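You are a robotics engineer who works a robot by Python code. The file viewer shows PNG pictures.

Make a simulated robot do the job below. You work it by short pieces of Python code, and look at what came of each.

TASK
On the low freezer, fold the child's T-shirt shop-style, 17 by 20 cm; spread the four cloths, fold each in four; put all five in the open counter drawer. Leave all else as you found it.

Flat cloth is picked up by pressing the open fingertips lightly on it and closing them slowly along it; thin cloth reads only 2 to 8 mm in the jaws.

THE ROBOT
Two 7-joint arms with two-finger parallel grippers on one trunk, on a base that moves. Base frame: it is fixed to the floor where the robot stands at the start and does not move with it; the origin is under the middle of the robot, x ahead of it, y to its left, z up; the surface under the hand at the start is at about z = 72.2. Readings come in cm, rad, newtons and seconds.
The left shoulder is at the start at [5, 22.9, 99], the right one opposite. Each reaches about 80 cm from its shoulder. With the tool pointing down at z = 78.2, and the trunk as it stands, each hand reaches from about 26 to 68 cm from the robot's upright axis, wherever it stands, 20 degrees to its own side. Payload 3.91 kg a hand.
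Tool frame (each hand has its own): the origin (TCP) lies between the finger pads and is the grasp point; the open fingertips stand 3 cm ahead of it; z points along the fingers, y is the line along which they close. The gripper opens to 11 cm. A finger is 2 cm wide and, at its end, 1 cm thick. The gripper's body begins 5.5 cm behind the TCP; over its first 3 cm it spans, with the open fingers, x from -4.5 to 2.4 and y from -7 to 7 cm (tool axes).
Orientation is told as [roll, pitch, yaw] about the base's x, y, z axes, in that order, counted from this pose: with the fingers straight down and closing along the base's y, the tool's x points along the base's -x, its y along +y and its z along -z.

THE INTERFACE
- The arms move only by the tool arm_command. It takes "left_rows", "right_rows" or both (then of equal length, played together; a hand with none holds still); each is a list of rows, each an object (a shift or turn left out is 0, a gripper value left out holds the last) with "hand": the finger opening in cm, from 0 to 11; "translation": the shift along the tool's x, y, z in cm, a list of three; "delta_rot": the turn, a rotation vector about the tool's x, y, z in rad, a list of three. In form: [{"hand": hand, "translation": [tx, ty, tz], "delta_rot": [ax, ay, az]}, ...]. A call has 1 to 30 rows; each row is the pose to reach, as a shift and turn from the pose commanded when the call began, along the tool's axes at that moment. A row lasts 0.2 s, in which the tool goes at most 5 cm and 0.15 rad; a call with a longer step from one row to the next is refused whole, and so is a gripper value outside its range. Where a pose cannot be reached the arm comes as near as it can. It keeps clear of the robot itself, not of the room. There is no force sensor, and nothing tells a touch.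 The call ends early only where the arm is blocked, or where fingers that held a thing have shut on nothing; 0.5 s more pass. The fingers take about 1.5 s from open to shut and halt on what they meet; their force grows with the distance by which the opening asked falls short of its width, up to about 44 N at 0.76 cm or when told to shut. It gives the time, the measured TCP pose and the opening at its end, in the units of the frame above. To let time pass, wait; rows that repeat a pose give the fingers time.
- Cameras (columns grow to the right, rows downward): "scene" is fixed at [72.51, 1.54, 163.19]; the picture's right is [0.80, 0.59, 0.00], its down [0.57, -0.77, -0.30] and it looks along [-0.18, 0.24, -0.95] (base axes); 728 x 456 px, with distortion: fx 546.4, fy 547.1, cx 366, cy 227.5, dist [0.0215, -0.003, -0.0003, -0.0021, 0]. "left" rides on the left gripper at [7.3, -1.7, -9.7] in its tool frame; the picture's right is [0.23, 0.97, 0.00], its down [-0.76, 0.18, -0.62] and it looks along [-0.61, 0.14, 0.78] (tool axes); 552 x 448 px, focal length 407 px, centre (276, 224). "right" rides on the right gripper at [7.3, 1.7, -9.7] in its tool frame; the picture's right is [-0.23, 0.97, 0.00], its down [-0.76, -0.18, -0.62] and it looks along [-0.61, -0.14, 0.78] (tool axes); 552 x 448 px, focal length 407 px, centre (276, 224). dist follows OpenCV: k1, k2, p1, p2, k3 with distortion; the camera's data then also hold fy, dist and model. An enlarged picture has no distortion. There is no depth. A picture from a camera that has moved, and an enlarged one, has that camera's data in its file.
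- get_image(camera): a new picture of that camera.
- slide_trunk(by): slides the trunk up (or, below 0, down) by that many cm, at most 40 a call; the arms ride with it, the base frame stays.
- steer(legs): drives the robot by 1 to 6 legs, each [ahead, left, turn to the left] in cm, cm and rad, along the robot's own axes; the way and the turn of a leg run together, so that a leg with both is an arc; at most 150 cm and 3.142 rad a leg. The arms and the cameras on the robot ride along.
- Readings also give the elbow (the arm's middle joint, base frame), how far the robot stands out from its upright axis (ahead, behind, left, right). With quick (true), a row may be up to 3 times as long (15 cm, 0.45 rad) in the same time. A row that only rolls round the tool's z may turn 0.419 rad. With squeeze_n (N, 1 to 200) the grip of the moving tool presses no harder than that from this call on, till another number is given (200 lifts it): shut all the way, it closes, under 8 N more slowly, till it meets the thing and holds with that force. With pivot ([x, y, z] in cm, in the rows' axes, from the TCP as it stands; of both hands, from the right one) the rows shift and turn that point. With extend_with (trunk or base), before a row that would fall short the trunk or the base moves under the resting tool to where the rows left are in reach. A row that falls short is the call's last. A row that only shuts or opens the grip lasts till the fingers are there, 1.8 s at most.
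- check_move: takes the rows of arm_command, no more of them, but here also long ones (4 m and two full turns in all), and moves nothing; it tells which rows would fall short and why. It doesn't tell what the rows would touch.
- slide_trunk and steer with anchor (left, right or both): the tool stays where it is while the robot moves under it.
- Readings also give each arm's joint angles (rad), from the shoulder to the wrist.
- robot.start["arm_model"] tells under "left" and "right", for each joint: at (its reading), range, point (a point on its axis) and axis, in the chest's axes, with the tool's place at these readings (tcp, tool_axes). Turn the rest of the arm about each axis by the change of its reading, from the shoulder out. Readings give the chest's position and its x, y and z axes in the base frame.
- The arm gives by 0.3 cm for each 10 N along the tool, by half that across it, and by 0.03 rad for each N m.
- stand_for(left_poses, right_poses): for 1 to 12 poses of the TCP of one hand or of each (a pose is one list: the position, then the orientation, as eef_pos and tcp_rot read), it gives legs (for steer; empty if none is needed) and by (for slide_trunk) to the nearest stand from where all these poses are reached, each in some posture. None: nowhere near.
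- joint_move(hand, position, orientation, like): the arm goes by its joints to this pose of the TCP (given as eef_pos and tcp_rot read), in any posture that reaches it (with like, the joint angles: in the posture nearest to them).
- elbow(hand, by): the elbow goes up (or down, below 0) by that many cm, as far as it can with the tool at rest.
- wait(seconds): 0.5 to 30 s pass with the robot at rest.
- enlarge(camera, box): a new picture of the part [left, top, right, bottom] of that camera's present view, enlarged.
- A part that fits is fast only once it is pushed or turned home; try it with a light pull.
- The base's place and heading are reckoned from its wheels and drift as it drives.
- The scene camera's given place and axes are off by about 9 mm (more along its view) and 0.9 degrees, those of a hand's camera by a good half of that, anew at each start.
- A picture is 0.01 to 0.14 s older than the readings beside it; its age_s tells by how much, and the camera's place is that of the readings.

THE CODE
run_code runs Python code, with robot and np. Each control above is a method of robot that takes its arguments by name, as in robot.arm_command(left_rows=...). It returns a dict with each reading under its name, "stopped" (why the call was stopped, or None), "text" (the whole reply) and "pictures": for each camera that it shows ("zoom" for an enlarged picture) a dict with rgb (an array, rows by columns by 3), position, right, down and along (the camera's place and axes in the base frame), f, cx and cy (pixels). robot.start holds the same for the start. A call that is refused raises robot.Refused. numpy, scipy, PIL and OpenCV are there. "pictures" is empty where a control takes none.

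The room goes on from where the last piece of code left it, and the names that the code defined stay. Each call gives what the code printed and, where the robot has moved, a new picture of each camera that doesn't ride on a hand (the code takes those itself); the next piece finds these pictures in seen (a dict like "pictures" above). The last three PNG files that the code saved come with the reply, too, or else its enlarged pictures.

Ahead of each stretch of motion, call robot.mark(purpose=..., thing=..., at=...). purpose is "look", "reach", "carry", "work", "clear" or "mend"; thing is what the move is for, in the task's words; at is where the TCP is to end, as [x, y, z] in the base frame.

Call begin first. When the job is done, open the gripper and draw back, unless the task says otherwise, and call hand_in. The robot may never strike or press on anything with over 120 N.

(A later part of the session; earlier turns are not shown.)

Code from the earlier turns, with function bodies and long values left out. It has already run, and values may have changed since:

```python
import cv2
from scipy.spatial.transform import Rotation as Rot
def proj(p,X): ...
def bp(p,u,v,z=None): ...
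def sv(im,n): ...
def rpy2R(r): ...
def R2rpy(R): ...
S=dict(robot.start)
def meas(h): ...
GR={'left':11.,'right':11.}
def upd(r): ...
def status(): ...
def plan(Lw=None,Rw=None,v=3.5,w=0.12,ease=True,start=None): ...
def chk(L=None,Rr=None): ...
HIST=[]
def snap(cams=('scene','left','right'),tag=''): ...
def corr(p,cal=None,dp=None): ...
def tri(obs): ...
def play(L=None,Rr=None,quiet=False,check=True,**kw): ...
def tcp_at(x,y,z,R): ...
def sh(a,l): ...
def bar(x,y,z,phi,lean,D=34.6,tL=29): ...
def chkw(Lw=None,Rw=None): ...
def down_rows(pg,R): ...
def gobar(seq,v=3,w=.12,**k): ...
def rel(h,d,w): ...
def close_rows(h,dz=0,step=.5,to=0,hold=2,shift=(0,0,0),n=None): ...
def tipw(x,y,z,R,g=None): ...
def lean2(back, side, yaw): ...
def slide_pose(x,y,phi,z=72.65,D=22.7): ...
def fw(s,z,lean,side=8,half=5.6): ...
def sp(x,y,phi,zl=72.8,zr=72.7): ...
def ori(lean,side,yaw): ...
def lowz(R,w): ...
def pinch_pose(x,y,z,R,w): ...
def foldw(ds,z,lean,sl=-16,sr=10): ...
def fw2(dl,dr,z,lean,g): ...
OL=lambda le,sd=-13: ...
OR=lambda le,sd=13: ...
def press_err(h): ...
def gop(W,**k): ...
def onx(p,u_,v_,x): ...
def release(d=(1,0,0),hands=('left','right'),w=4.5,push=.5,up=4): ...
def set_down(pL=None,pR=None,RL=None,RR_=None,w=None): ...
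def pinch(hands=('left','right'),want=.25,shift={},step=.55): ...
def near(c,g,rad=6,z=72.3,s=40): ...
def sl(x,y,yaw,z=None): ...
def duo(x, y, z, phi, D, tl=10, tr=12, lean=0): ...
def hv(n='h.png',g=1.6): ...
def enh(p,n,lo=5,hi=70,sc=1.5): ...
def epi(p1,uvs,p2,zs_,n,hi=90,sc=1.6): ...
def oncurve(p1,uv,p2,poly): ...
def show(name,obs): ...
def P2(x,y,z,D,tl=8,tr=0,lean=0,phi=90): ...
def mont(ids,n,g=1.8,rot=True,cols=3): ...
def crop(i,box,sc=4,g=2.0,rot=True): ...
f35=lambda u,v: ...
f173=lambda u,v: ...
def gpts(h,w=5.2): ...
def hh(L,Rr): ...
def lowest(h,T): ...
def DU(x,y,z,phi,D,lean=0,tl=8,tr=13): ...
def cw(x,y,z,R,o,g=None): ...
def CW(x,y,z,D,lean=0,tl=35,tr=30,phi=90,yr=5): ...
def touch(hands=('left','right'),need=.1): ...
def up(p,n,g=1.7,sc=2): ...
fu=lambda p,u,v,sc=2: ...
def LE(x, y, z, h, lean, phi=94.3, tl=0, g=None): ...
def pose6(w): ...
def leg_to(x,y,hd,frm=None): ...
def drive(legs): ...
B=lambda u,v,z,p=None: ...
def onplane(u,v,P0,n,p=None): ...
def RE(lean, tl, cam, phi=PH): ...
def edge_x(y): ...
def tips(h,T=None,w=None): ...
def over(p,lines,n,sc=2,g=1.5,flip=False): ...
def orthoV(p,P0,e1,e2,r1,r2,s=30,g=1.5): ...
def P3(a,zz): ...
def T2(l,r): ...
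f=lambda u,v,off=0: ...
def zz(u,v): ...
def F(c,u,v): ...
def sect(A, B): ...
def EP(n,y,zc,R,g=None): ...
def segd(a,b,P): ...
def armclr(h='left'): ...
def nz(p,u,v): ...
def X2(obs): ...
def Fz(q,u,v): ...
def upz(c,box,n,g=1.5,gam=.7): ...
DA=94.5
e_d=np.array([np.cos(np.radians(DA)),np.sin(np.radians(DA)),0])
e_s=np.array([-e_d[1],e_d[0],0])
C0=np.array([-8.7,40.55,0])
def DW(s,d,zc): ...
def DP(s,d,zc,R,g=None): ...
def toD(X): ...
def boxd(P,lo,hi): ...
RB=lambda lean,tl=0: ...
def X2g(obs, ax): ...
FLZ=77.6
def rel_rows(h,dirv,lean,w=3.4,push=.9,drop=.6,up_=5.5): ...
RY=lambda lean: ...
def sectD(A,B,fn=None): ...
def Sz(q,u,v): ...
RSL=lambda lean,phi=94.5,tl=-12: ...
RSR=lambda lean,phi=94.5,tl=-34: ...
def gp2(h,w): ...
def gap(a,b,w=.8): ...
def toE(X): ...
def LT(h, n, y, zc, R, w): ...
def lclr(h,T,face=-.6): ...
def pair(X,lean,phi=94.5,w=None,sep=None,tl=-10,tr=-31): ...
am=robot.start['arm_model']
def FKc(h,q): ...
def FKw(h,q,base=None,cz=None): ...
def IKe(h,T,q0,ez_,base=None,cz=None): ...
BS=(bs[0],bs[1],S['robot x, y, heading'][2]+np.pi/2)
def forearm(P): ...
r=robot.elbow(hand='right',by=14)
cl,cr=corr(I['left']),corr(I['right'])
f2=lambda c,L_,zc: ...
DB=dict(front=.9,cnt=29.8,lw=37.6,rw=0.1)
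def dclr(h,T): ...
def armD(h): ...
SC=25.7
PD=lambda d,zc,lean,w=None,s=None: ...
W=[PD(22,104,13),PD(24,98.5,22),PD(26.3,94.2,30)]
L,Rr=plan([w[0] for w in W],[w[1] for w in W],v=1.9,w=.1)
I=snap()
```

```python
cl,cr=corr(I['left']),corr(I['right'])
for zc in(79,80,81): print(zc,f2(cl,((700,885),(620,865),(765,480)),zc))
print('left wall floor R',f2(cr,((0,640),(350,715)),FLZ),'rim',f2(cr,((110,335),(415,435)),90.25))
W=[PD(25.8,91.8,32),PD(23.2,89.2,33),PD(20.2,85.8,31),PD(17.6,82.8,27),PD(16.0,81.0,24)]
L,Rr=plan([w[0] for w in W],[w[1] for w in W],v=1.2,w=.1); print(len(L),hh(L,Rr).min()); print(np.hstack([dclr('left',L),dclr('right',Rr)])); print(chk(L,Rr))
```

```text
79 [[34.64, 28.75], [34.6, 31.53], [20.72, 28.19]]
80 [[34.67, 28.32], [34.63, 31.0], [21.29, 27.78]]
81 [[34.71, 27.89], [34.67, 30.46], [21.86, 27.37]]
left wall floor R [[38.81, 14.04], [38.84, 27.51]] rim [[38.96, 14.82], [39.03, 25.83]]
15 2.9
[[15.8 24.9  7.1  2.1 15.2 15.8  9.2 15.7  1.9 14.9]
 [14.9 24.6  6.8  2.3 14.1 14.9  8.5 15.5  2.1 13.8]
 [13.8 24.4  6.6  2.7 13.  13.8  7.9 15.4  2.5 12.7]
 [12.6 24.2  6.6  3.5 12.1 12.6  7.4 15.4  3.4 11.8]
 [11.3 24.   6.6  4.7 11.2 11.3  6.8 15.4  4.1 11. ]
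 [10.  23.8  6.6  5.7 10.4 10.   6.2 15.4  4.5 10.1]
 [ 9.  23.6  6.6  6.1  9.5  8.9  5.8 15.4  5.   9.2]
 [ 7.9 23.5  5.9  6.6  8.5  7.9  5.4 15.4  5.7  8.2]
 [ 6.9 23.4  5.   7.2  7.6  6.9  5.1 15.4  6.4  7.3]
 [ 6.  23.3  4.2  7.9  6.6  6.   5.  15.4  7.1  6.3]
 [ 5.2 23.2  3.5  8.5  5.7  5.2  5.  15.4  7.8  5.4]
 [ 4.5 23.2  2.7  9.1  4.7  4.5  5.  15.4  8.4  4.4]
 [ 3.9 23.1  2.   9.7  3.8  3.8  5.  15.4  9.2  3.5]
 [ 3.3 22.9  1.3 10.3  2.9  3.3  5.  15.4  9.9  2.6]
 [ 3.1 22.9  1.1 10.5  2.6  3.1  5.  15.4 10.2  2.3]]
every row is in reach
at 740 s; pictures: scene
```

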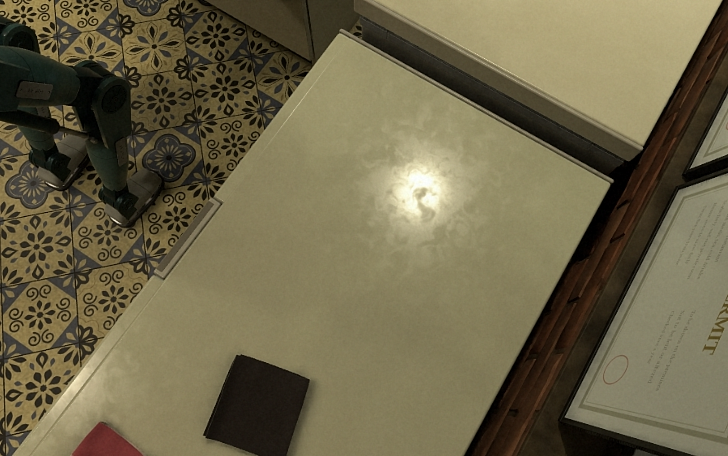

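```python
PD=lambda d,zc,lean,w=None,s=25.3,tl=-12,tr=-32:pair(DW(s,d,zc),lean,DA+90,w,tl=tl,tr=tr)
W=[PD(25.9,91.8,32,s=25.4,tl=-10,tr=-31),PD(23.4,89.2,33,tl=-10,tr=-31),PD(20.5,85.8,31,tl=-11),PD(17.9,82.8,27),PD(16.3,81.0,24)]
L,Rr=plan([w[0] for w in W],[w[1] for w in W],v=1.2,w=.1); print(len(L),hh(L,Rr).min(),dclr('left',L).min(0),dclr('right',Rr).min(0))
k=10
play(L[:k],Rr[:k]); a_=armD('right'); print(armD('left'),a_,S['right_joint angles'])
if a_.min()>11.5:
    play(L[k:],Rr[k:]); print(armD('left'),armD('right'),S['right_joint angles'])
I=snap(); up(I['left'],'a.png',g=1.7); up(I['right'],'b.png',g=1.7)
```

```text
15 2.7 [ 3.5 21.9  1.7  2.   2.6] [ 3.4  4.5 15.7  1.9  2.3]
  left pos [-39.17  56.62  87.57] rpy [30.6  9.7 10. ] w 0.74 err [-0.03 -0.06 -0.06] aerr 0.004 elb [-60.8, 35.79, 113.11]
  right pos [-29.57  57.62  87.32] rpy [ -34.5  -27.  -157.9] w 0.77 err [-0.09 -0.02  0.03] aerr 0.006 elb [6.9, 38.21, 110.7]
  t 742.7 chest [-31.18, 4.53, 118.91] base [-31.28, 4.46, 1.725]
[14.3 28.7 16.7 22.1] [13.2 13.6 30.2 19.9] [1.229, 0.764, -1.689, 1.744, -2.182, 0.557, 2.728]
  left pos [-38.81  53.33  83.57] rpy [24.3 10.8  9.4] w 0.76 err [ 0.03 -0.02 -0.07] aerr 0.004 elb [-60.39, 35.3, 110.79]
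  right pos [-29.28  54.27  83.36] rpy [ -28.   -28.9 -161.3] w 0.77 err [-0.06  0.01  0.07] aerr 0.006 elb [7.09, 37.49, 108.9]
  t 745.1 chest [-31.18, 4.52, 118.91] base [-31.28, 4.46, 1.725]
[11.  27.  14.1 22.7] [ 9.7 10.8 29.2 21.3] [1.145, 0.766, -1.696, 1.752, -2.171, 0.555, 2.742]
at 745 s; pictures: scene, a.png, b.png
```

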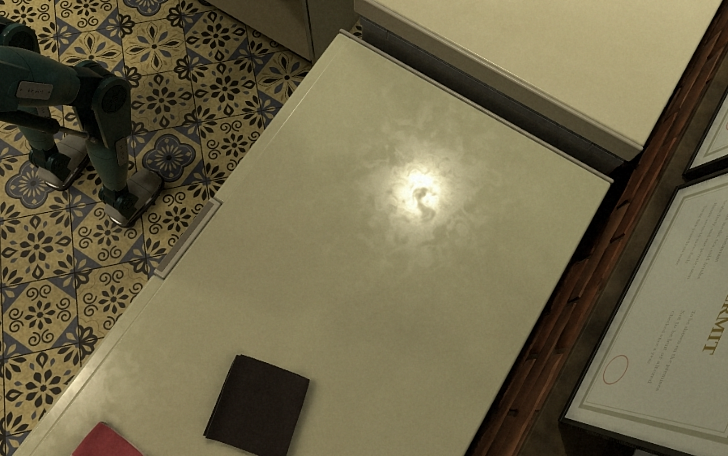

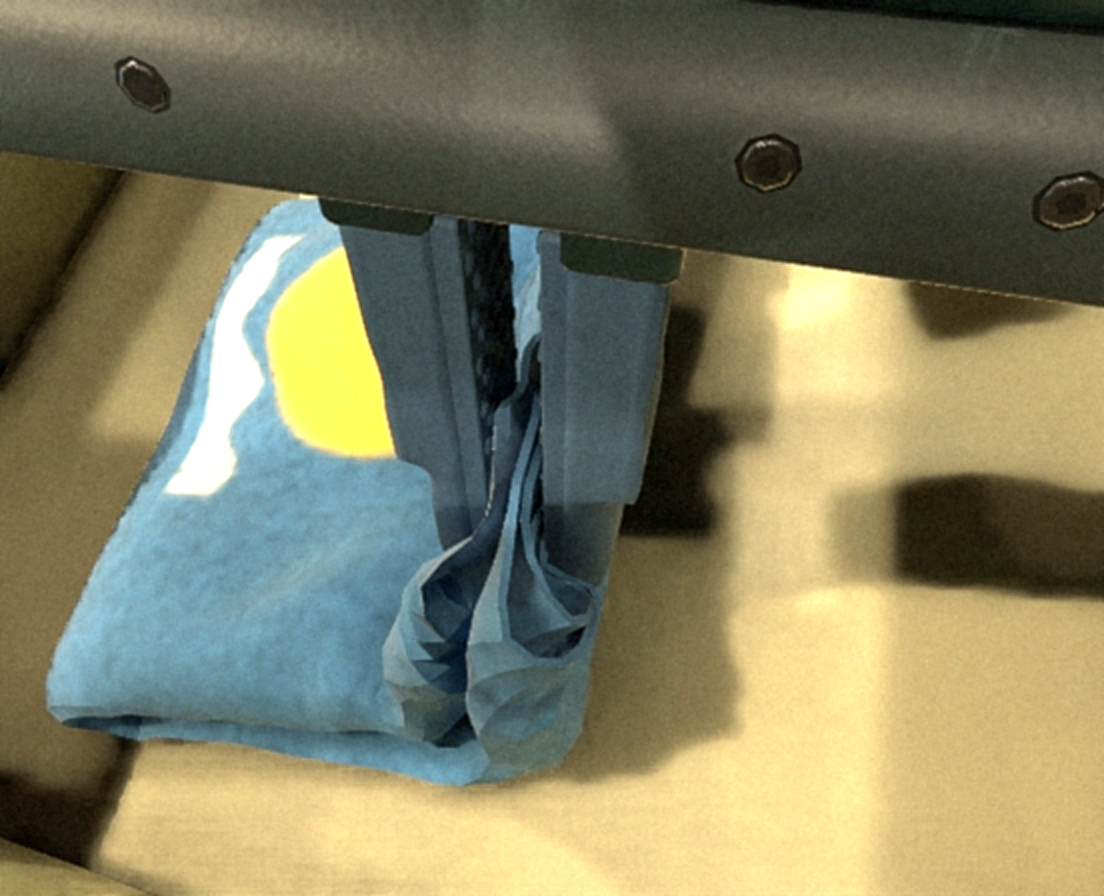

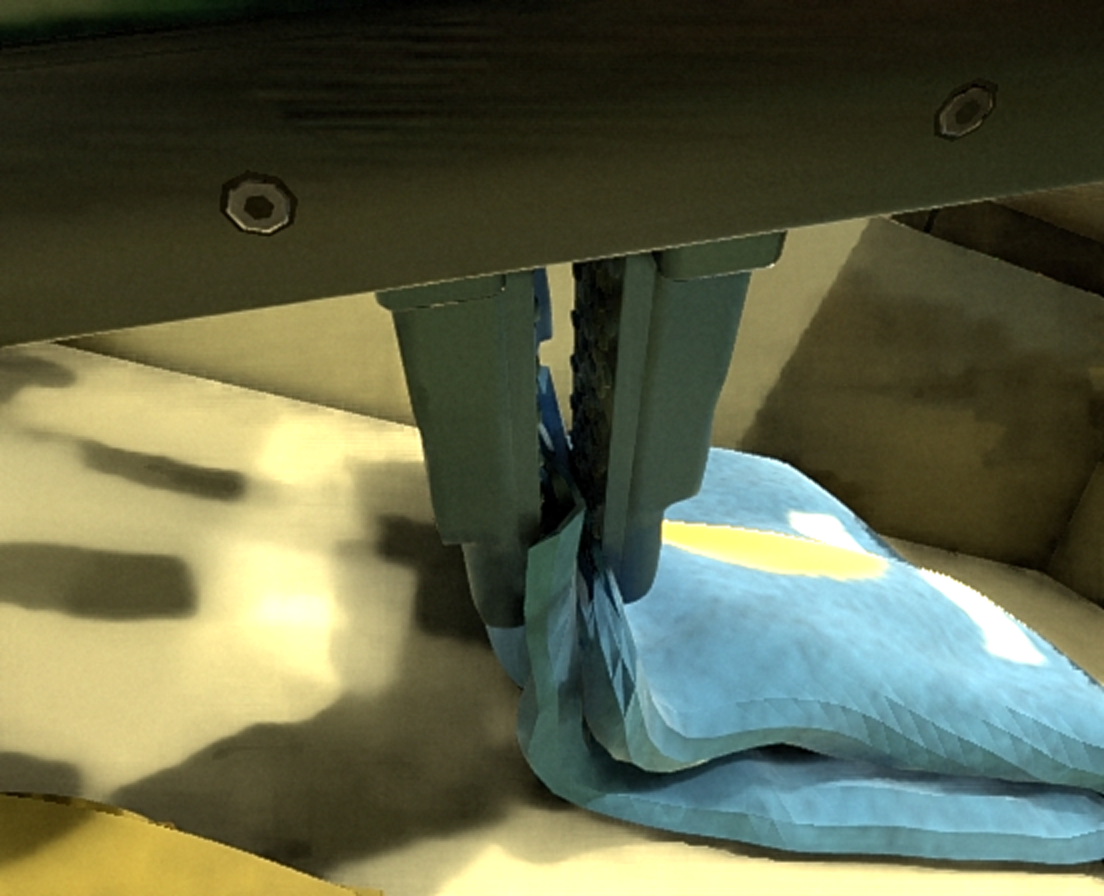

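```python
cl,cr=corr(I['left']),corr(I['right'])
print('spine',f2(cl,((48,690),(165,440),(265,215)),79.3),'bottom bend',f2(cl,((470,783),(570,755)),78.3),f2(cr,((600,815),(530,765),(1050,860)),78.0))
W=[PD(15.7,80.6,22),PD(15.0,80.2,19),PD(14.3,79.9,16)]
W2=[PD(13.8,79.95,14.5,2.0),PD(13.1,80.05,12.5,3.2),PD(12.3,80.2,10,4.4),PD(11.6,80.7,8,4.4),PD(11.2,81.8,6,4.4),PD(11.2,83.6,6,4.4),PD(11.6,86.5,6,4.4)]
L=[w[0] for w in W+W2]; Rr=[w[1] for w in W+W2]
print(hh(L,Rr).min()); print(np.hstack([dclr('left',L),dclr('right',Rr)])); print(chk(L,Rr))
```

```text
spine [[33.96, 30.88], [26.39, 31.06], [17.19, 31.58]] bottom bend [[33.9, 17.97], [33.05, 15.95]] [[18.4, 17.4], [19.41, 16.4], [18.46, 26.78]]
2.7
[[ 3.2 21.9  1.6 10.5  2.2  3.1  4.5 15.8 10.4  1.9]
 [ 3.  21.8  1.6 10.9  1.9  3.   4.5 15.8 10.8  1.6]
 [ 2.9 21.8  1.7 11.2  1.7  2.9  4.5 15.8 11.2  1.3]
 [ 2.7 21.9  1.9 11.5  1.6  2.7  4.5 15.8 11.5  1.3]
 [ 2.4 21.9  2.2 11.9  1.6  2.4  4.5 15.8 11.9  1.3]
 [ 2.2 22.   2.6 12.3  1.8  2.2  4.5 15.8 12.3  1.5]
 [ 2.  22.1  3.3 12.6  2.4  2.1  4.5 15.8 12.6  2.1]
 [ 2.2 22.3  4.5 12.6  3.6  2.2  4.5 15.8 12.6  3.3]
 [ 2.4 22.7  6.3 12.4  5.4  2.4  4.6 15.8 12.4  5.1]
 [ 3.2 23.5  7.  12.   8.3  3.1  6.  15.8 11.9  8. ]]
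every row is in reach
at 745 s; pictures: scene
```

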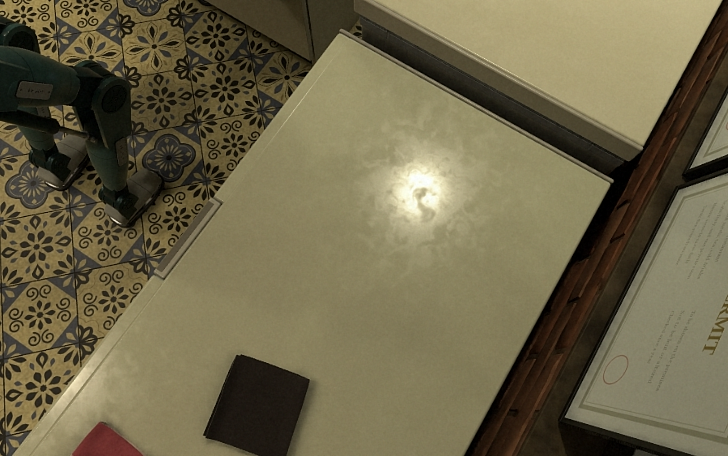

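```python
W=[PD(15.8,80.6,23),PD(15.3,80.15,21),PD(14.8,79.85,19)]
play([w[0] for w in W],[w[1] for w in W],quiet=True)
robot.mark(purpose='clear',thing="folded T-shirt",at=list(np.round(DW(29.6,12,89),1)))
W2=[PD(14.3,79.95,17.5,2.0),PD(13.6,80.1,15.5,3.2),PD(12.8,80.3,13,4.4),PD(12.0,80.8,10.5,4.4),PD(11.4,81.9,8,4.4),PD(11.3,83.7,7,4.4),PD(11.7,86.5,7,4.4)]
L=[w[0] for w in W2]; Rr=[w[1] for w in W2]; print(dclr('left',L).min(0),dclr('right',Rr).min(0))
play(L,Rr); print(armD('left'),armD('right'))
I=snap(); up(I['left'],'a.png',g=1.6); up(I['right'],'b.png',g=1.6)
```

```text
[ 1.9 21.8  1.6 11.4  1.5] [ 1.9  4.5 15.8 11.4  1.2]
  left pos [-38.51  49.59  89.34] rpy [ 7.2 11.9  5.8] w 4.36 err [ 0.03  0.01 -0.02] aerr 0.003 elb [-61.41, 35.69, 113.49]
  right pos [-28.96  50.4   89.05] rpy [  -8.3  -31.6 -171.1] w 4.39 err [-0.05  0.01  0.07] aerr 0.003 elb [7.99, 38.19, 113.1]
  t 748.2 chest [-31.18, 4.53, 118.94] base [-31.28, 4.46, 1.725]
[17.9 30.5 19.6 23.8] [15.7 16.9 31.8 22.3]
at 748 s; pictures: scene, a.png, b.png
```

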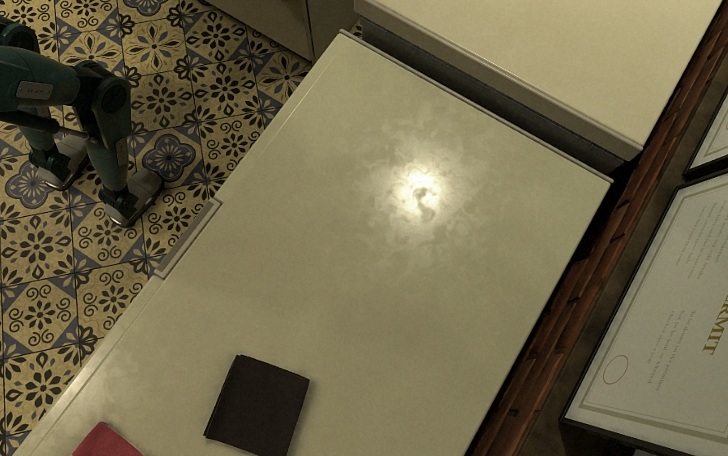

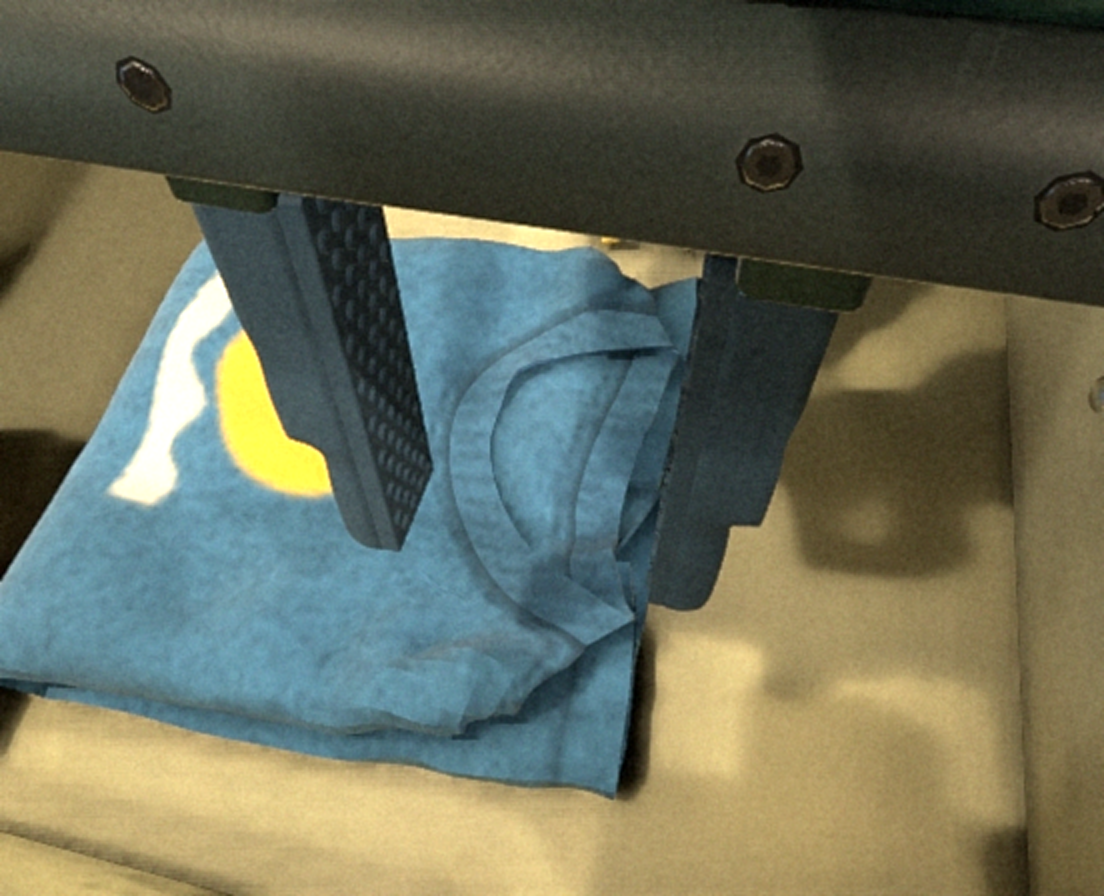

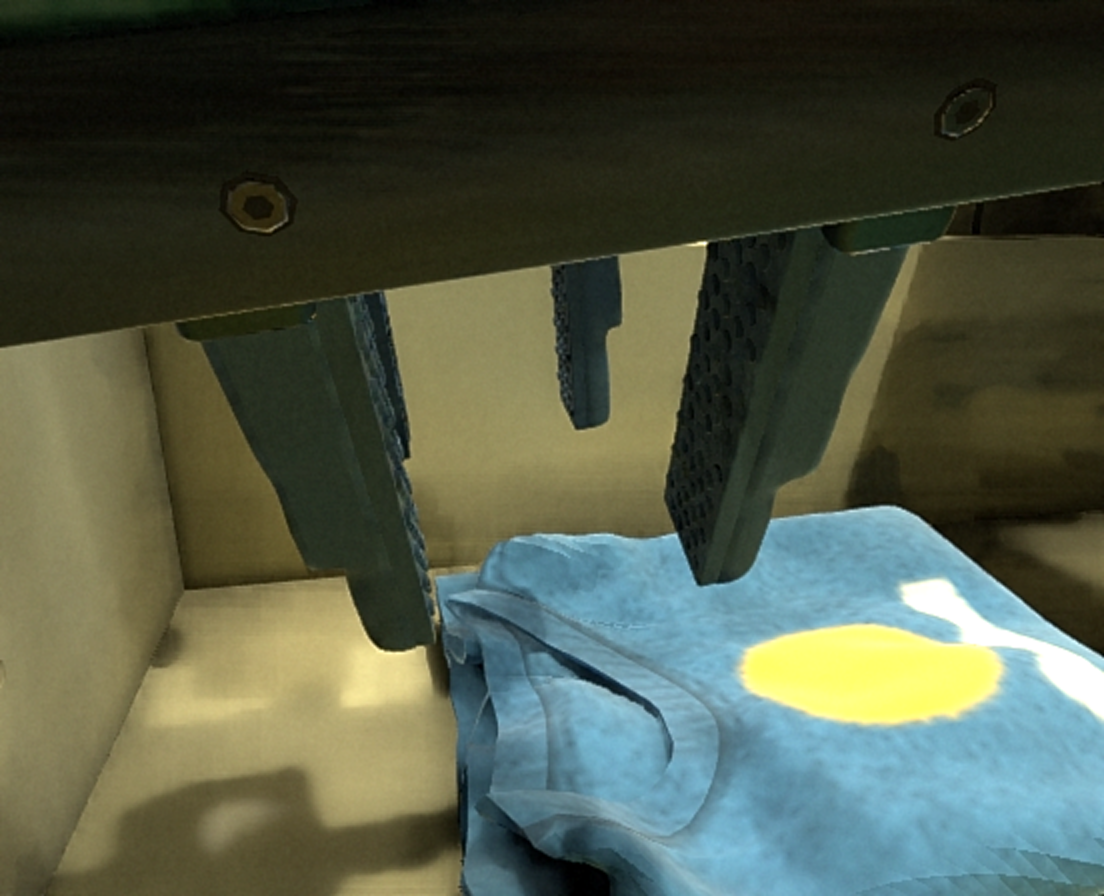

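```python
def P6(T): return [float(v) for v in list(T[0])+list(R2rpy(T[1]))]
LP=[tipw(60,-9,72.6,RE(0,0,'L',108)),tipw(37.5,-11,72.6,RE(0,0,'L',94.5)),EP(-2,-11,72.5,RE(48,15,'L',94.5))]
RP=[tipw(51,-31.5,72.6,RE(0,0,'R',90.5)),tipw(40,-29.5,72.6,RE(0,0,'L',94.5)),EP(-2,-29.5,72.5,RE(48,0,'L',94.5))]
r=robot.stand_for(left_poses=[P6(t) for t in LP],right_poses=[P6(t) for t in RP]); print({k:v for k,v in r.items() if k in('legs','by','text')})
def reachmargin(b,cz=118.9):
    x,y,hd=b; hd=np.radians(hd); A=Rot.from_euler('z',hd).as_matrix(); o=[]
    for sg,PP in((1,LP),(-1,RP)):
        sh=np.array([x,y,cz])+A@np.array([5,22.9*sg,0])
        for p,R,_ in PP:
            wr=p-19*R[:,2]; o.append((round(np.linalg.norm(wr-sh),1),round(np.hypot(wr[0]-x,wr[1]-y),1)))
    return o
for b in((0,-20,-10),(-2,-20,-8),(-3,-20,-8),(-4,-21,-8)):
    for cz in(118.9,108): print(b,cz,np.array(reachmargin(b,cz)).tolist())
```

```text
{'text': 'legs: None\nby: None', 'legs': None, 'by': None}
(0, -20, -10) 118.9 [[57.6, 61.0], [39.6, 38.6], [34.0, 20.8], [56.9, 52.3], [48.1, 41.1], [37.8, 20.3]]
(0, -20, -10) 108 [[53.9, 61.0], [34.1, 38.6], [23.9, 20.8], [53.2, 52.3], [43.6, 41.1], [29.3, 20.3]]
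(-2, -20, -8) 118.9 [[60.1, 63.0], [41.8, 40.5], [34.7, 22.4], [58.0, 54.2], [49.0, 43.1], [38.3, 22.1]]
(-2, -20, -8) 108 [[56.6, 63.0], [36.5, 40.5], [25.0, 22.4], [54.3, 54.2], [44.6, 43.1], [30.0, 22.1]]
(-3, -20, -8) 118.9 [[61.0, 64.0], [42.5, 41.5], [35.0, 23.2], [58.8, 55.2], [49.9, 44.0], [38.8, 22.9]]
(-3, -20, -8) 108 [[57.5, 64.0], [37.4, 41.5], [25.4, 23.2], [55.2, 55.2], [45.5, 44.0], [30.6, 22.9]]
(-4, -21, -8) 118.9 [[61.8, 65.1], [43.0, 42.7], [35.1, 24.6], [59.9, 56.0], [51.0, 44.8], [39.6, 23.4]]
(-4, -21, -8) 108 [[58.3, 65.1], [37.9, 42.7], [25.5, 24.6], [56.4, 56.0], [46.8, 44.8], [31.6, 23.4]]
at 748 s; pictures: scene
```

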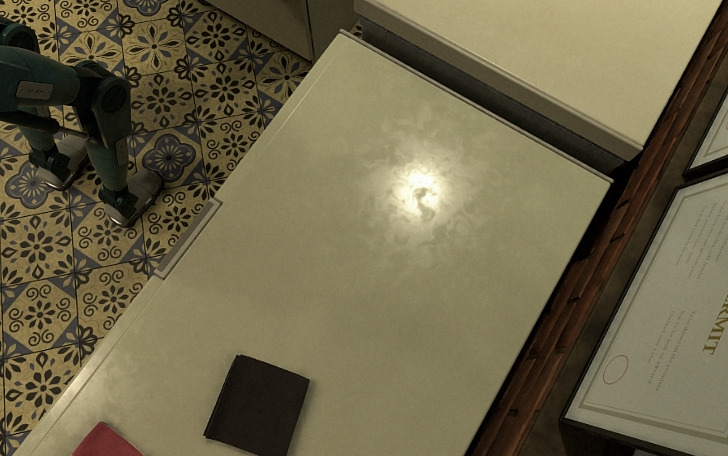

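```python
B3=(0.,-20.,np.radians(-10))
q=np.array(S['left_joint angles'])
for T in LP: q,P,e=IKe('left',T,q,112,B3); print('L',np.round(q,2),np.round(P[3],1),round(e,2))
q=np.array(S['right_joint angles'])
for T in [tipw(51,-31.5,72.6,RE(0,0,'R',90.5+a)) for a in(0,60,120)]+RP[1:]: q,P,e=IKe('right',T,q,112,B3); print('R',np.round(q,2),np.round(P[3],1),round(e,2))
def toNow(T,B):
    # pose that, after driving to stand B, will be T
    x,y,hd=S['robot x, y, heading']; A=Rot.from_euler('z',hd-B[2]).as_matrix()
    return (A@(T[0]-np.array([B[0],B[1],0]))+np.array([x,y,0]),A@T[1],T[2])
cL=toNow(tipw(50,-9,100,RE(0,0,'L',100),6.5),B3); cR=toNow(tipw(45,-35,100,RE(0,0,'R',90),6.5),B3)
print(np.round(toD(cL[0]),1),np.round(toD(cR[0]),1))
Lw=[tipw(*DW(31,12.5,94),RSL(5,DA+93,-6),5.5),cL]; Rw=[tipw(*DW(18.5,12.5,94),RSR(5,DA+93,-20),5.5),cR]
L,Rr=plan(Lw,Rw,v=3.5,w=.13); print(len(L),hh(L,Rr).min(),dclr('left',L).min(0),dclr('right',Rr).min(0),chk(L,Rr))
```

```text
L [ 1.38  0.29 -2.25  0.81  1.98 -0.92 -0.63] [ 39.1   3.8 112. ] 0.0
L [ 1.35  0.61 -2.14  1.86  1.13 -0.98  0.12] [ 36.8  13.5 112. ] 0.0
L [ 1.04  0.48 -2.52  2.09 -0.32 -1.61  0.98] [ 34.2  10.6 103.3] 0.01
R [ 1.39 -0.04 -2.27  0.88 -1.24  0.93  2.26] [ 31.1 -45.8 112. ] 0.0
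R [ 1.39 -0.04 -2.27  0.88 -1.24  0.93  1.22] [ 31.1 -45.8 112. ] 0.0
R [ 1.39 -0.04 -2.27  0.88 -1.24  0.93  0.17] [ 31.1 -45.8 112. ] 0.0
R [ 1.38  0.16 -2.14  1.46 -1.73  0.96 -0.42] [ 30.  -51.9 112. ] 0.0
R [ 1.35 -0.07 -2.52  1.93 -2.81  1.43  0.85] [ 30.8 -45.1 110.6] 4.9
[ 48.4  11.5 103. ] [ 22.   13.1 103. ]
9 3.1 [ 4.  23.8  6.6 11.7  9.6] [ 3.5  6.6 16.3 11.4  9.3] every row is in reach
at 748 s; pictures: scene
```

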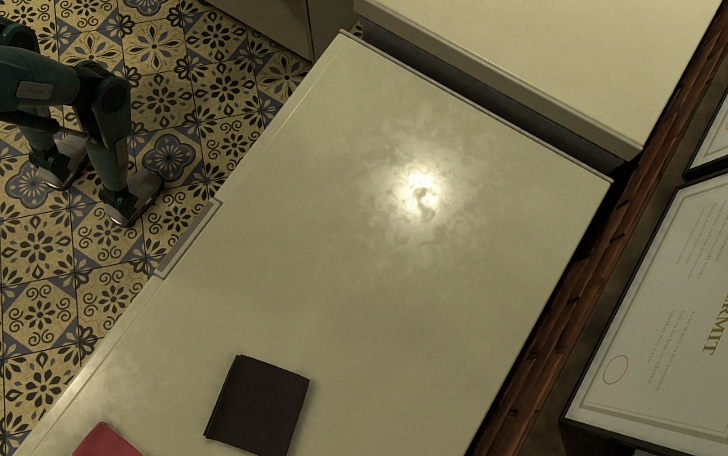

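```python
for B in((0,-20,-10),(-2,-20,-8),(-2,-18,-8),(-2,-17,-12),(-8,-20,-5),(-9,-20,0)):
    Bb=(B[0],B[1],np.radians(B[2])); o=[]
    for lean in(42,50):
        best=None
        for ez_ in(90,100,108):
            q,P,e=IKe('right',EP(-2,-29.5,72.5,RE(lean,0,'L',94.5)),np.array([1.38,.16,-2.14,1.46,-1.73,.96,-.42]),ez_,Bb)
            if best is None or e<best[0]-.01: best=(e,q,P[3])
        print(B,lean,'err %.2f'%best[0],np.round(best[1],2),np.round(best[2],1))
```

```text
(0, -20, -10) 42 err 3.05 [ 1.38 -0.02 -2.52  1.95 -2.81  1.32  0.81] [ 30.9 -46.8 111.4]
(0, -20, -10) 50 err 5.50 [ 1.34 -0.09 -2.52  1.92 -2.81  1.46  0.86] [ 30.8 -44.6 110.3]
(-2, -20, -8) 42 err 2.81 [ 1.39  0.01 -2.52  1.92 -2.81  1.28  0.81] [ 29.8 -46.8 111.8]
(-2, -20, -8) 50 err 5.27 [ 1.36 -0.06 -2.52  1.9  -2.81  1.43  0.86] [ 29.7 -44.6 110.8]
(-2, -18, -8) 42 err 3.65 [ 1.41  0.06 -2.52  1.95 -2.81  1.27  0.79] [ 29.7 -46.4 112.3]
(-2, -18, -8) 50 err 6.15 [ 1.37 -0.01 -2.52  1.92 -2.81  1.42  0.84] [ 29.7 -44.  111.2]
(-2, -17, -12) 42 err 3.79 [ 1.42  0.04 -2.52  1.92 -2.81  1.2   0.74] [ 27.9 -46.8 112.8]
(-2, -17, -12) 50 err 6.42 [ 1.39 -0.04 -2.52  1.9  -2.81  1.35  0.8 ] [ 28.1 -44.5 111.9]
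(-8, -20, -5) 42 err 1.98 [ 1.43  0.08 -2.52  1.81 -2.81  1.13  0.78] [ 25.2 -47.3 113. ]
(-8, -20, -5) 50 err 4.56 [ 1.4   0.01 -2.52  1.79 -2.81  1.27  0.82] [ 25.2 -45.1 112. ]
(-9, -20, 0) 42 err 2.23 [ 1.43  0.16 -2.52  1.84 -2.81  1.16  0.8 ] [ 26.3 -46.8 113.1]
(-9, -20, 0) 50 err 4.71 [ 1.4   0.09 -2.52  1.81 -2.81  1.31  0.85] [ 26.2 -44.5 112. ]
at 748 s; pictures: none, as the robot has not moved
```

```python
def bestIK(h,T,q0,B,cz=None,els=(88,100,112)):
    best=None
    for ez_ in els:
        q,P,e=IKe(h,T,q0,ez_,B,cz); lo,hi=np.array(am[h]['range']).T; m=np.minimum(q-lo,hi-q).min()
        if best is None or (e-.2*m)<best[0]: best=(e-.2*m,e,m,q,P[3])
    return best[1:]
qr=np.array([1.38,.16,-2.14,1.46,-1.73,.96,-.42]); ql=np.array([1.35,.61,-2.14,1.86,1.13,-.98,.12])
for B in((0,-20,-10),(1,-28,-5),(2,-33,0),(-4,-30,5),(-6,-34,10),(-5,-45,20)):
    Bb=(B[0],B[1],np.radians(B[2])); A=Rot.from_euler('z',Bb[2]).as_matrix(); sh=np.array([B[0],B[1],118.9])+A@[5,22.9,0]
    print(B,'brown reach',round(np.linalg.norm(np.array([60,-9,94.6])-sh),1))
    for tl in(0,15,25):
        T=EP(-2,-30,72.5,RE(48,tl,'L',94.5)); e,m,q,E=bestIK('right',T,qr,Bb); wr=T[0]-19*T[1][:,2]
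        print('    tl',tl,'err %.2f marg %.2f'%(e,m),np.round(q,2),np.round(E,0),'wr-axis %.1f'%np.hypot(wr[0]-B[0],wr[1]-B[1]))
```

```text
(0, -20, -10) brown reach 57.6
    tl 0 err 5.11 marg 0.05 [ 1.35 -0.06 -2.52  1.94 -2.81  1.42  0.84] [ 31. -46. 111.] wr-axis 20.6
    tl 15 err 0.11 marg 0.05 [ 1.21 -0.08 -2.52  1.83 -2.81  1.63  0.83] [ 29. -45. 107.] wr-axis 18.3
    tl 25 err 0.00 marg 0.05 [ 1.06 -0.05 -2.35  1.71 -2.81  1.8   0.65] [ 27. -45. 103.] wr-axis 18.2
(1, -28, -5) brown reach 57.5
    tl 0 err 1.79 marg 0.05 [ 1.26 -0.18 -2.52  1.85 -2.81  1.53  0.93] [ 33. -47. 108.] wr-axis 16.6
    tl 15 err 0.00 marg 0.05 [ 1.04 -0.14 -2.34  1.7  -2.81  1.76  0.71] [ 30. -48. 102.] wr-axis 16.6
    tl 25 err 0.00 marg 0.08 [ 0.94 -0.17 -2.24  1.55 -2.79  1.89  0.6 ] [ 28. -46. 100.] wr-axis 18.1
(2, -33, 0) brown reach 58.3
    tl 0 err 0.01 marg 0.05 [ 1.18 -0.23 -2.49  1.78 -2.81  1.6   0.96] [ 34. -48. 106.] wr-axis 15.4
    tl 15 err 0.00 marg 0.05 [ 0.95 -0.18 -2.25  1.59 -2.81  1.83  0.67] [ 31. -49. 100.] wr-axis 17.1
    tl 25 err 0.00 marg 0.10 [ 0.91 -0.28 -2.24  1.43 -2.69  1.91  0.65] [ 29. -46. 100.] wr-axis 19.5
(-4, -30, 5) brown reach 65.7
    tl 0 err 0.52 marg 0.05 [ 1.29 -0.07 -2.52  1.81 -2.81  1.48  0.99] [ 32. -47. 109.] wr-axis 21.3
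    tl 15 err 0.00 marg 0.05 [ 1.04  0.   -2.22  1.65 -2.81  1.73  0.67] [ 29. -49. 102.] wr-axis 21.9
    tl 25 err 0.00 marg 0.07 [ 0.94 -0.05 -2.12  1.49 -2.79  1.86  0.57] [ 27. -47. 100.] wr-axis 23.5
(-6, -34, 10) brown reach 69.5
    tl 0 err 0.00 marg 0.05 [ 1.31 -0.1  -2.52  1.73 -2.73  1.44  1.02] [ 31. -46. 109.] wr-axis 23.5
    tl 15 err 0.00 marg 0.05 [ 1.    0.   -2.12  1.55 -2.81  1.73  0.61] [ 28. -50. 101.] wr-axis 24.9
    tl 25 err 0.00 marg 0.10 [ 0.94 -0.08 -2.05  1.37 -2.76  1.84  0.54] [ 26. -47. 100.] wr-axis 27.0
(-5, -45, 20) brown reach 73.5
    tl 0 err 0.00 marg 0.05 [ 1.05 -0.05 -2.15  1.51 -2.81  1.59  0.74] [ 31. -53. 103.] wr-axis 26.2
    tl 15 err 0.00 marg 0.10 [ 0.92 -0.15 -1.99  1.25 -2.77  1.76  0.57] [ 28. -51. 100.] wr-axis 29.7
    tl 25 err 0.00 marg 0.12 [ 0.9  -0.28 -1.98  1.02 -2.67  1.82  0.52] [ 25. -47. 100.] wr-axis 32.7
at 748 s; pictures: none, as the robot has not moved
```

```python
def allIK(h,T,B,cz=None):
    sg=1 if h=='right' else -1; lo,hi=np.array(am[h]['range']).T; out=[]
    for q0,ez_ in (([1.38,.16,-2.14,1.46,-1.73*sg,.96*sg,0],108),([.9,.4,-1.7,1.8,-2.3*sg,1.2*sg,0],100),([.2,.6,-.7,2,-2.4*sg,.9*sg,0],92),([0,.2,-.2,2,-2.2*sg,.9*sg,0],86)):
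        q,P,e=IKe(h,T,np.array(q0),ez_,B,cz)
        if e<.05: out.append((round(float(np.minimum(q-lo,hi-q).min()),2),int(P[3][2]),round(q[4],1),round(q[5],1)))
    return out
for B in((0,-20,-10),(-10,-20,0),(-14,-22,0),(-18,-20,0),(-14,-26,8),(-12,-30,10)):
    Bb=(B[0],B[1],np.radians(B[2])); print(B)
    for tl in(0,12):
        print('    R tl',tl,np.array(allIK('right',EP(-2,-30,72.5,RE(48,tl,'L',94.5)),Bb)).tolist())
    print('    L tl 15',np.array(allIK('left',EP(-2,-11,72.5,RE(48,15,'L',94.5)),Bb)).tolist())
```

```text
(0, -20, -10)
    R tl 0 []
    R tl 12 []
    L tl 15 [[0.05, 103.0, -0.3, -1.6], [0.42, 100.0, -0.5, -1.5], [0.42, 93.0, -0.7, -0.7], [0.42, 93.0, -0.7, -0.7]]
(-10, -20, 0)
    R tl 0 []
    R tl 12 [[0.05, 109.0, -2.8, 1.4], [0.05, 109.0, -2.8, 1.4], [0.05, 109.0, -2.8, 1.4], [0.05, 109.0, -2.8, 1.4]]
    L tl 15 [[0.14, 107.0, -0.2, -1.2], [0.65, 100.0, -0.3, -1.1], [0.65, 91.0, -0.3, -0.9], [0.52, 88.0, -0.2, -0.7]]
(-14, -22, 0)
    R tl 0 []
    R tl 12 [[0.05, 108.0, -2.8, 1.3], [0.05, 108.0, -2.8, 1.3], [0.05, 108.0, -2.8, 1.3], [0.05, 108.0, -2.8, 1.3]]
    L tl 15 [[0.25, 107.0, -0.2, -1.0], [0.73, 100.0, -0.2, -0.9], [0.73, 91.0, -0.2, -0.8], [0.46, 88.0, -0.0, -0.7]]
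(-18, -20, 0)
    R tl 0 []
    R tl 12 [[0.05, 109.0, -2.8, 1.2], [0.05, 109.0, -2.8, 1.2], [0.05, 109.0, -2.8, 1.2], [0.05, 109.0, -2.8, 1.2]]
    L tl 15 [[0.3, 107.0, -0.1, -0.9], [0.86, 100.0, -0.2, -0.9], [0.86, 92.0, -0.1, -0.8], [0.42, 87.0, -0.1, -0.7]]
(-14, -26, 8)
    R tl 0 []
    R tl 12 [[0.1, 108.0, -2.8, 1.4], [0.05, 106.0, -2.8, 1.4], [0.05, 106.0, -2.8, 1.4], [0.05, 106.0, -2.8, 1.4]]
    L tl 15 [[0.29, 107.0, -0.2, -0.9], [0.8, 99.0, -0.2, -0.8], [0.8, 91.0, -0.0, -0.7], [0.44, 87.0, 0.1, -0.7]]
(-12, -30, 10)
    R tl 0 []
    R tl 12 [[0.2, 108.0, -2.7, 1.5], [0.05, 104.0, -2.8, 1.5], [0.05, 104.0, -2.8, 1.5], [0.05, 104.0, -2.8, 1.5]]
    L tl 15 [[0.31, 107.0, -0.3, -0.8], [0.76, 99.0, -0.2, -0.7], [0.76, 92.0, 0.1, -0.6], [0.43, 88.0, 0.3, -0.8]]
at 748 s; pictures: none, as the robot has not moved
```

```python
robot.mark(purpose='reach',thing='folded brown and striped cloths',at=[60,-9,75.6])
cL=toNow(tipw(50,-15,100,RE(0,0,'L',100),6.5),B3); cR=toNow(tipw(45,-35,100,RE(0,0,'R',90),6.5),B3)
Lw=[tipw(*DW(31.5,12.5,94),RSL(5,DA+93,-6),5.5),cL]; Rw=[tipw(*DW(19,12.5,94),RSR(5,DA+93,-20),5.5),cR]
L,Rr=plan(Lw,Rw,v=3.5,w=.13); print(len(L),hh(L,Rr).min(),dclr('left',L).min(0),dclr('right',Rr).min(0))
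play(L,Rr)
I=snap(); up(I['left'],'a.png',g=1.3); up(I['right'],'b.png',g=1.3); D2=I
def orthoD(p,zc,sr=(-2,42),dr=(-3,40),s=20,g=1.4):
    a=np.arange(sr[1],sr[0],-1/s); b=np.arange(dr[1],dr[0],-1/s)
    X=C0+a[None,:,None]*e_s+b[:,None,None]*e_d+np.array([0,0,zc]); uv=proj(corr(p),X).astype(np.float32)
    im=np.clip(cv2.remap(p['rgb'],uv[...,0],uv[...,1],cv2.INTER_CUBIC)*float(g),0,255).astype(np.uint8); ov=im.copy()
    for v in np.arange(0,sr[1],5): c=int((sr[1]-v)*s); cv2.line(ov,(c,0),(c,im.shape[0]),(255,255,255),1)
    for v in np.arange(0,dr[1],5): r_=int((dr[1]-v)*s); cv2.line(ov,(0,r_),(im.shape[1],r_),(255,255,255),1)
    im=cv2.addWeighted(im,.75,ov,.25,0)
    for v in np.arange(0,sr[1],5): cv2.putText(im,'%g'%v,(int((sr[1]-v)*s)+2,12),0,.45,(0,255,255),1)
    for v in np.arange(0,dr[1],5): cv2.putText(im,'%g'%v,(2,int((dr[1]-v)*s)-2),0,.45,(255,255,0),1)
    return im
sv(np.hstack([orthoD(I['left'],79.2,s=16),orthoD(I['right'],79.2,s=16)]),'c.png')
```

```text
7 3.1 [ 4.1 23.9  6.3 11.8  9.7] [ 3.6  6.7 16.3 11.4  9.4]
  left pos [-52.12  50.1  102.87] rpy [-0.1  0.1 28.9] w 6.43 err [ 0.03 -0.07 -0.08] aerr 0.003 elb [-74.21, 29.99, 118.89]
  right pos [-31.58  51.89 103.  ] rpy [   0.1   -0.1 -161.2] w 6.41 err [ 0.03 -0.    0.05] aerr 0.003 elb [-2.91, 43.1, 123.4]
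  t 750.1 chest [-31.18, 4.56, 119.22] base [-31.28, 4.46, 1.725]
at 750 s; pictures: scene, a.png, b.png, c.png
```

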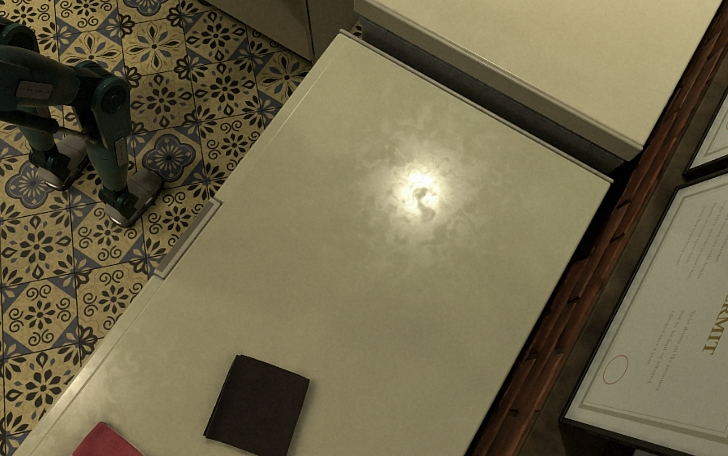

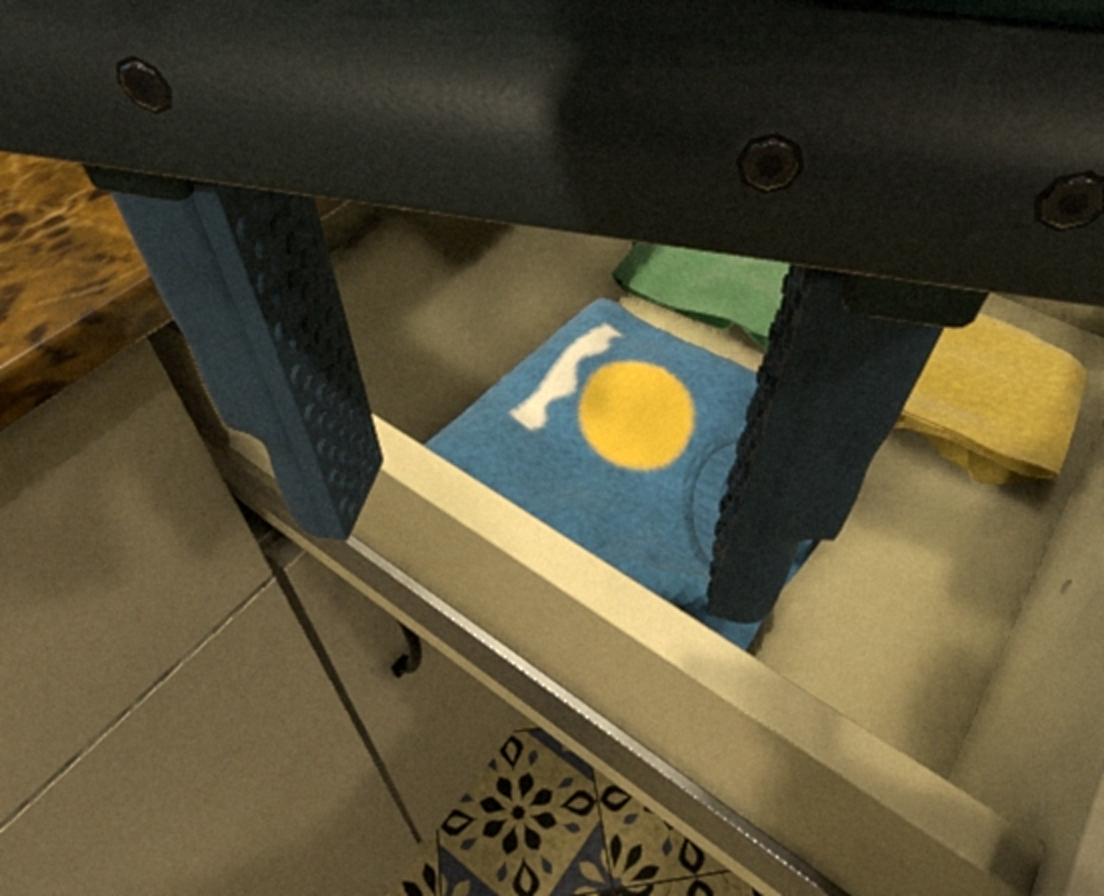

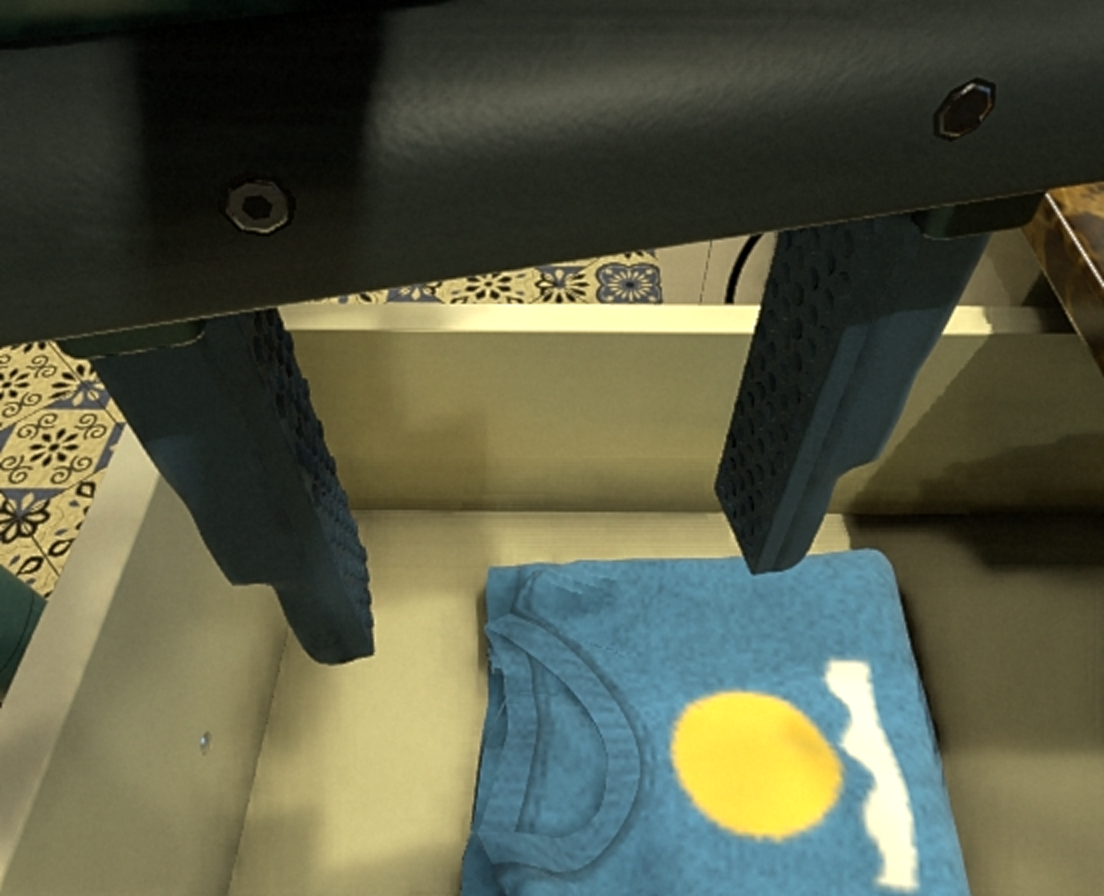

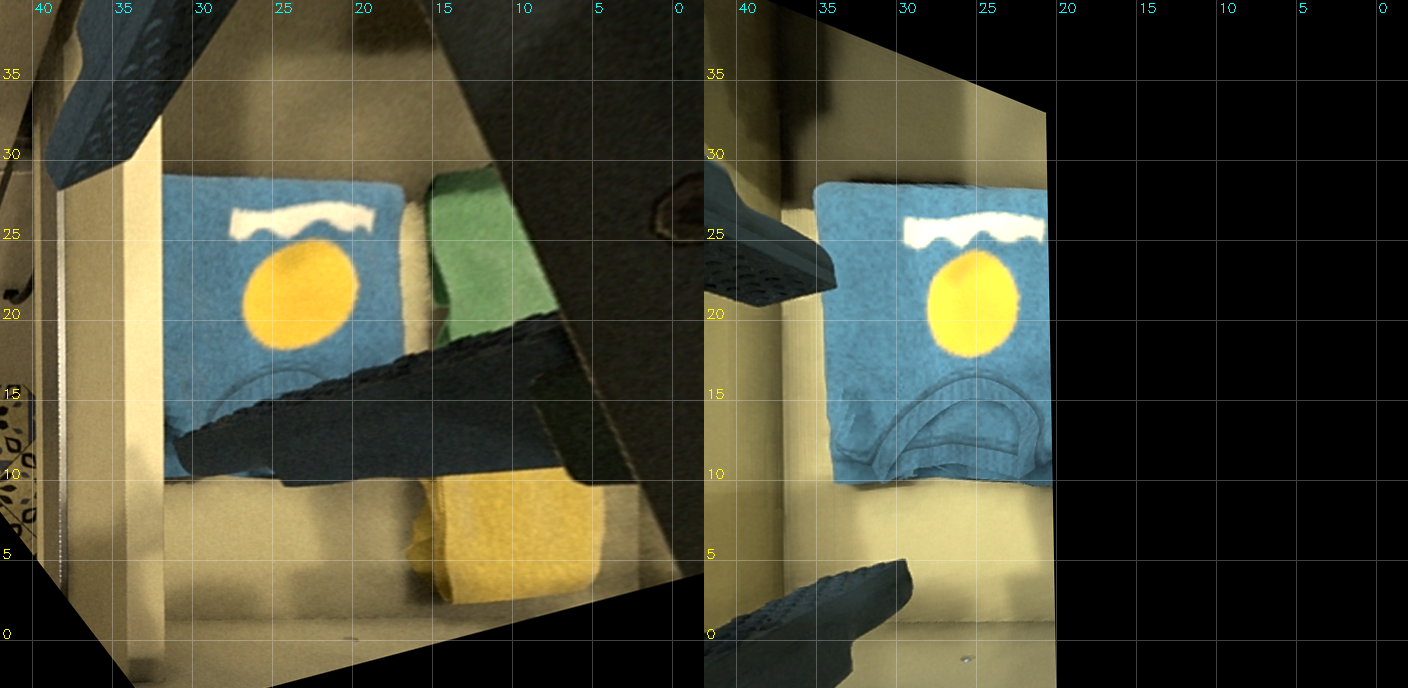

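```python
Hl=[q for q in HIST if q['cam']=='left']
for i in range(len(Hl)-20,len(Hl)): print(i,np.round(toD(Hl[i]['position']),1),np.round(Hl[i]['base'],2))
```

```text
151 [ 37.   21.4 115.4] [-20.56   5.91   1.65]
152 [ 37.   21.4 115.4] [-20.56   5.91   1.65]
153 [13.6 19.9 96.1] [-20.56   5.91   1.65]
154 [19.3 19.7 85.6] [-20.56   5.91   1.65]
155 [22.2 19.7 92.4] [-20.56   5.91   1.65]
156 [32.6  9.3 92.9] [-20.56   5.92   1.65]
157 [ 33.5   8.2 113.3] [-20.56   5.91   1.65]
158 [-34.  -35.7 113.2] [-10.51 -16.77   0.15]
159 [-44.6 -47.1  86.3] [-10.51 -16.79   0.15]
160 [-41.6 -47.4  86.2] [-10.51 -16.79   0.15]
161 [-22.  -47.9  87.5] [-10.51 -16.79   0.15]
162 [-28.2 -47.9  79.1] [-10.52 -16.79   0.15]
163 [-28.6 -47.9  83.3] [-10.51 -16.79   0.15]
164 [-25.8 -48.   79.6] [-10.51 -16.79   0.15]
165 [-42.4 -47.9 106.2] [-10.52 -16.79   0.15]
166 [ 35.2  17.5 123.3] [-31.28   4.46   1.72]
167 [ 35.1  18.  105.2] [-31.28   4.46   1.72]
168 [34.2  9.  93. ] [-31.28   4.46   1.72]
169 [ 34.1   8.3 100.1] [-31.28   4.46   1.72]
170 [ 48.5   8.4 112.6] [-31.28   4.46   1.72]
at 750 s; pictures: none, as the robot has not moved
```

```python
sv(np.vstack([np.hstack([orthoD(Hl[i],zc,sr=(-2,20),dr=(-1,19),s=16,g=1.3) for i in(155,156,157,166)]) for zc in(79,80.3)]),'a.png')
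a,b,c=corr(Hl[156]),corr(Hl[157]),corr(Hl[155])
X,e=tri([F(a,520,369),F(b,518,537)]); print('spine far corner',np.round(toD(X),2),e)
print('spine line');sectD([F(a,*q) for q in((600,374),(700,384),(745,390))],[F(b,*q) for q in((518,537),(580,545),(640,555),(712,575),(738,595))])
print('spine from A');sectD([F(c,*q) for q in((415,632),(375,675),(325,760),(270,880))],[F(b,*q) for q in((518,537),(580,545),(640,555),(712,575),(738,595),(748,660))])
```

```text
spine far corner [ 4.86 15.02 79.43] [0.03, 0.03]
spine line
    [ 4.92 11.93 79.8 ] 0.0
    [ 5.06  8.17 80.13] 0.02
    [ 5.42  6.6  80.35] 0.01
spine from A
    [ 6.91  3.4  80.93] 0.0
    [ 6.07  4.86 80.9 ] 0.01
    [ 5.71  7.67 80.8 ] 0.0
    [ 5.25 10.58 80.26] 0.0
at 750 s; pictures: a.png
```

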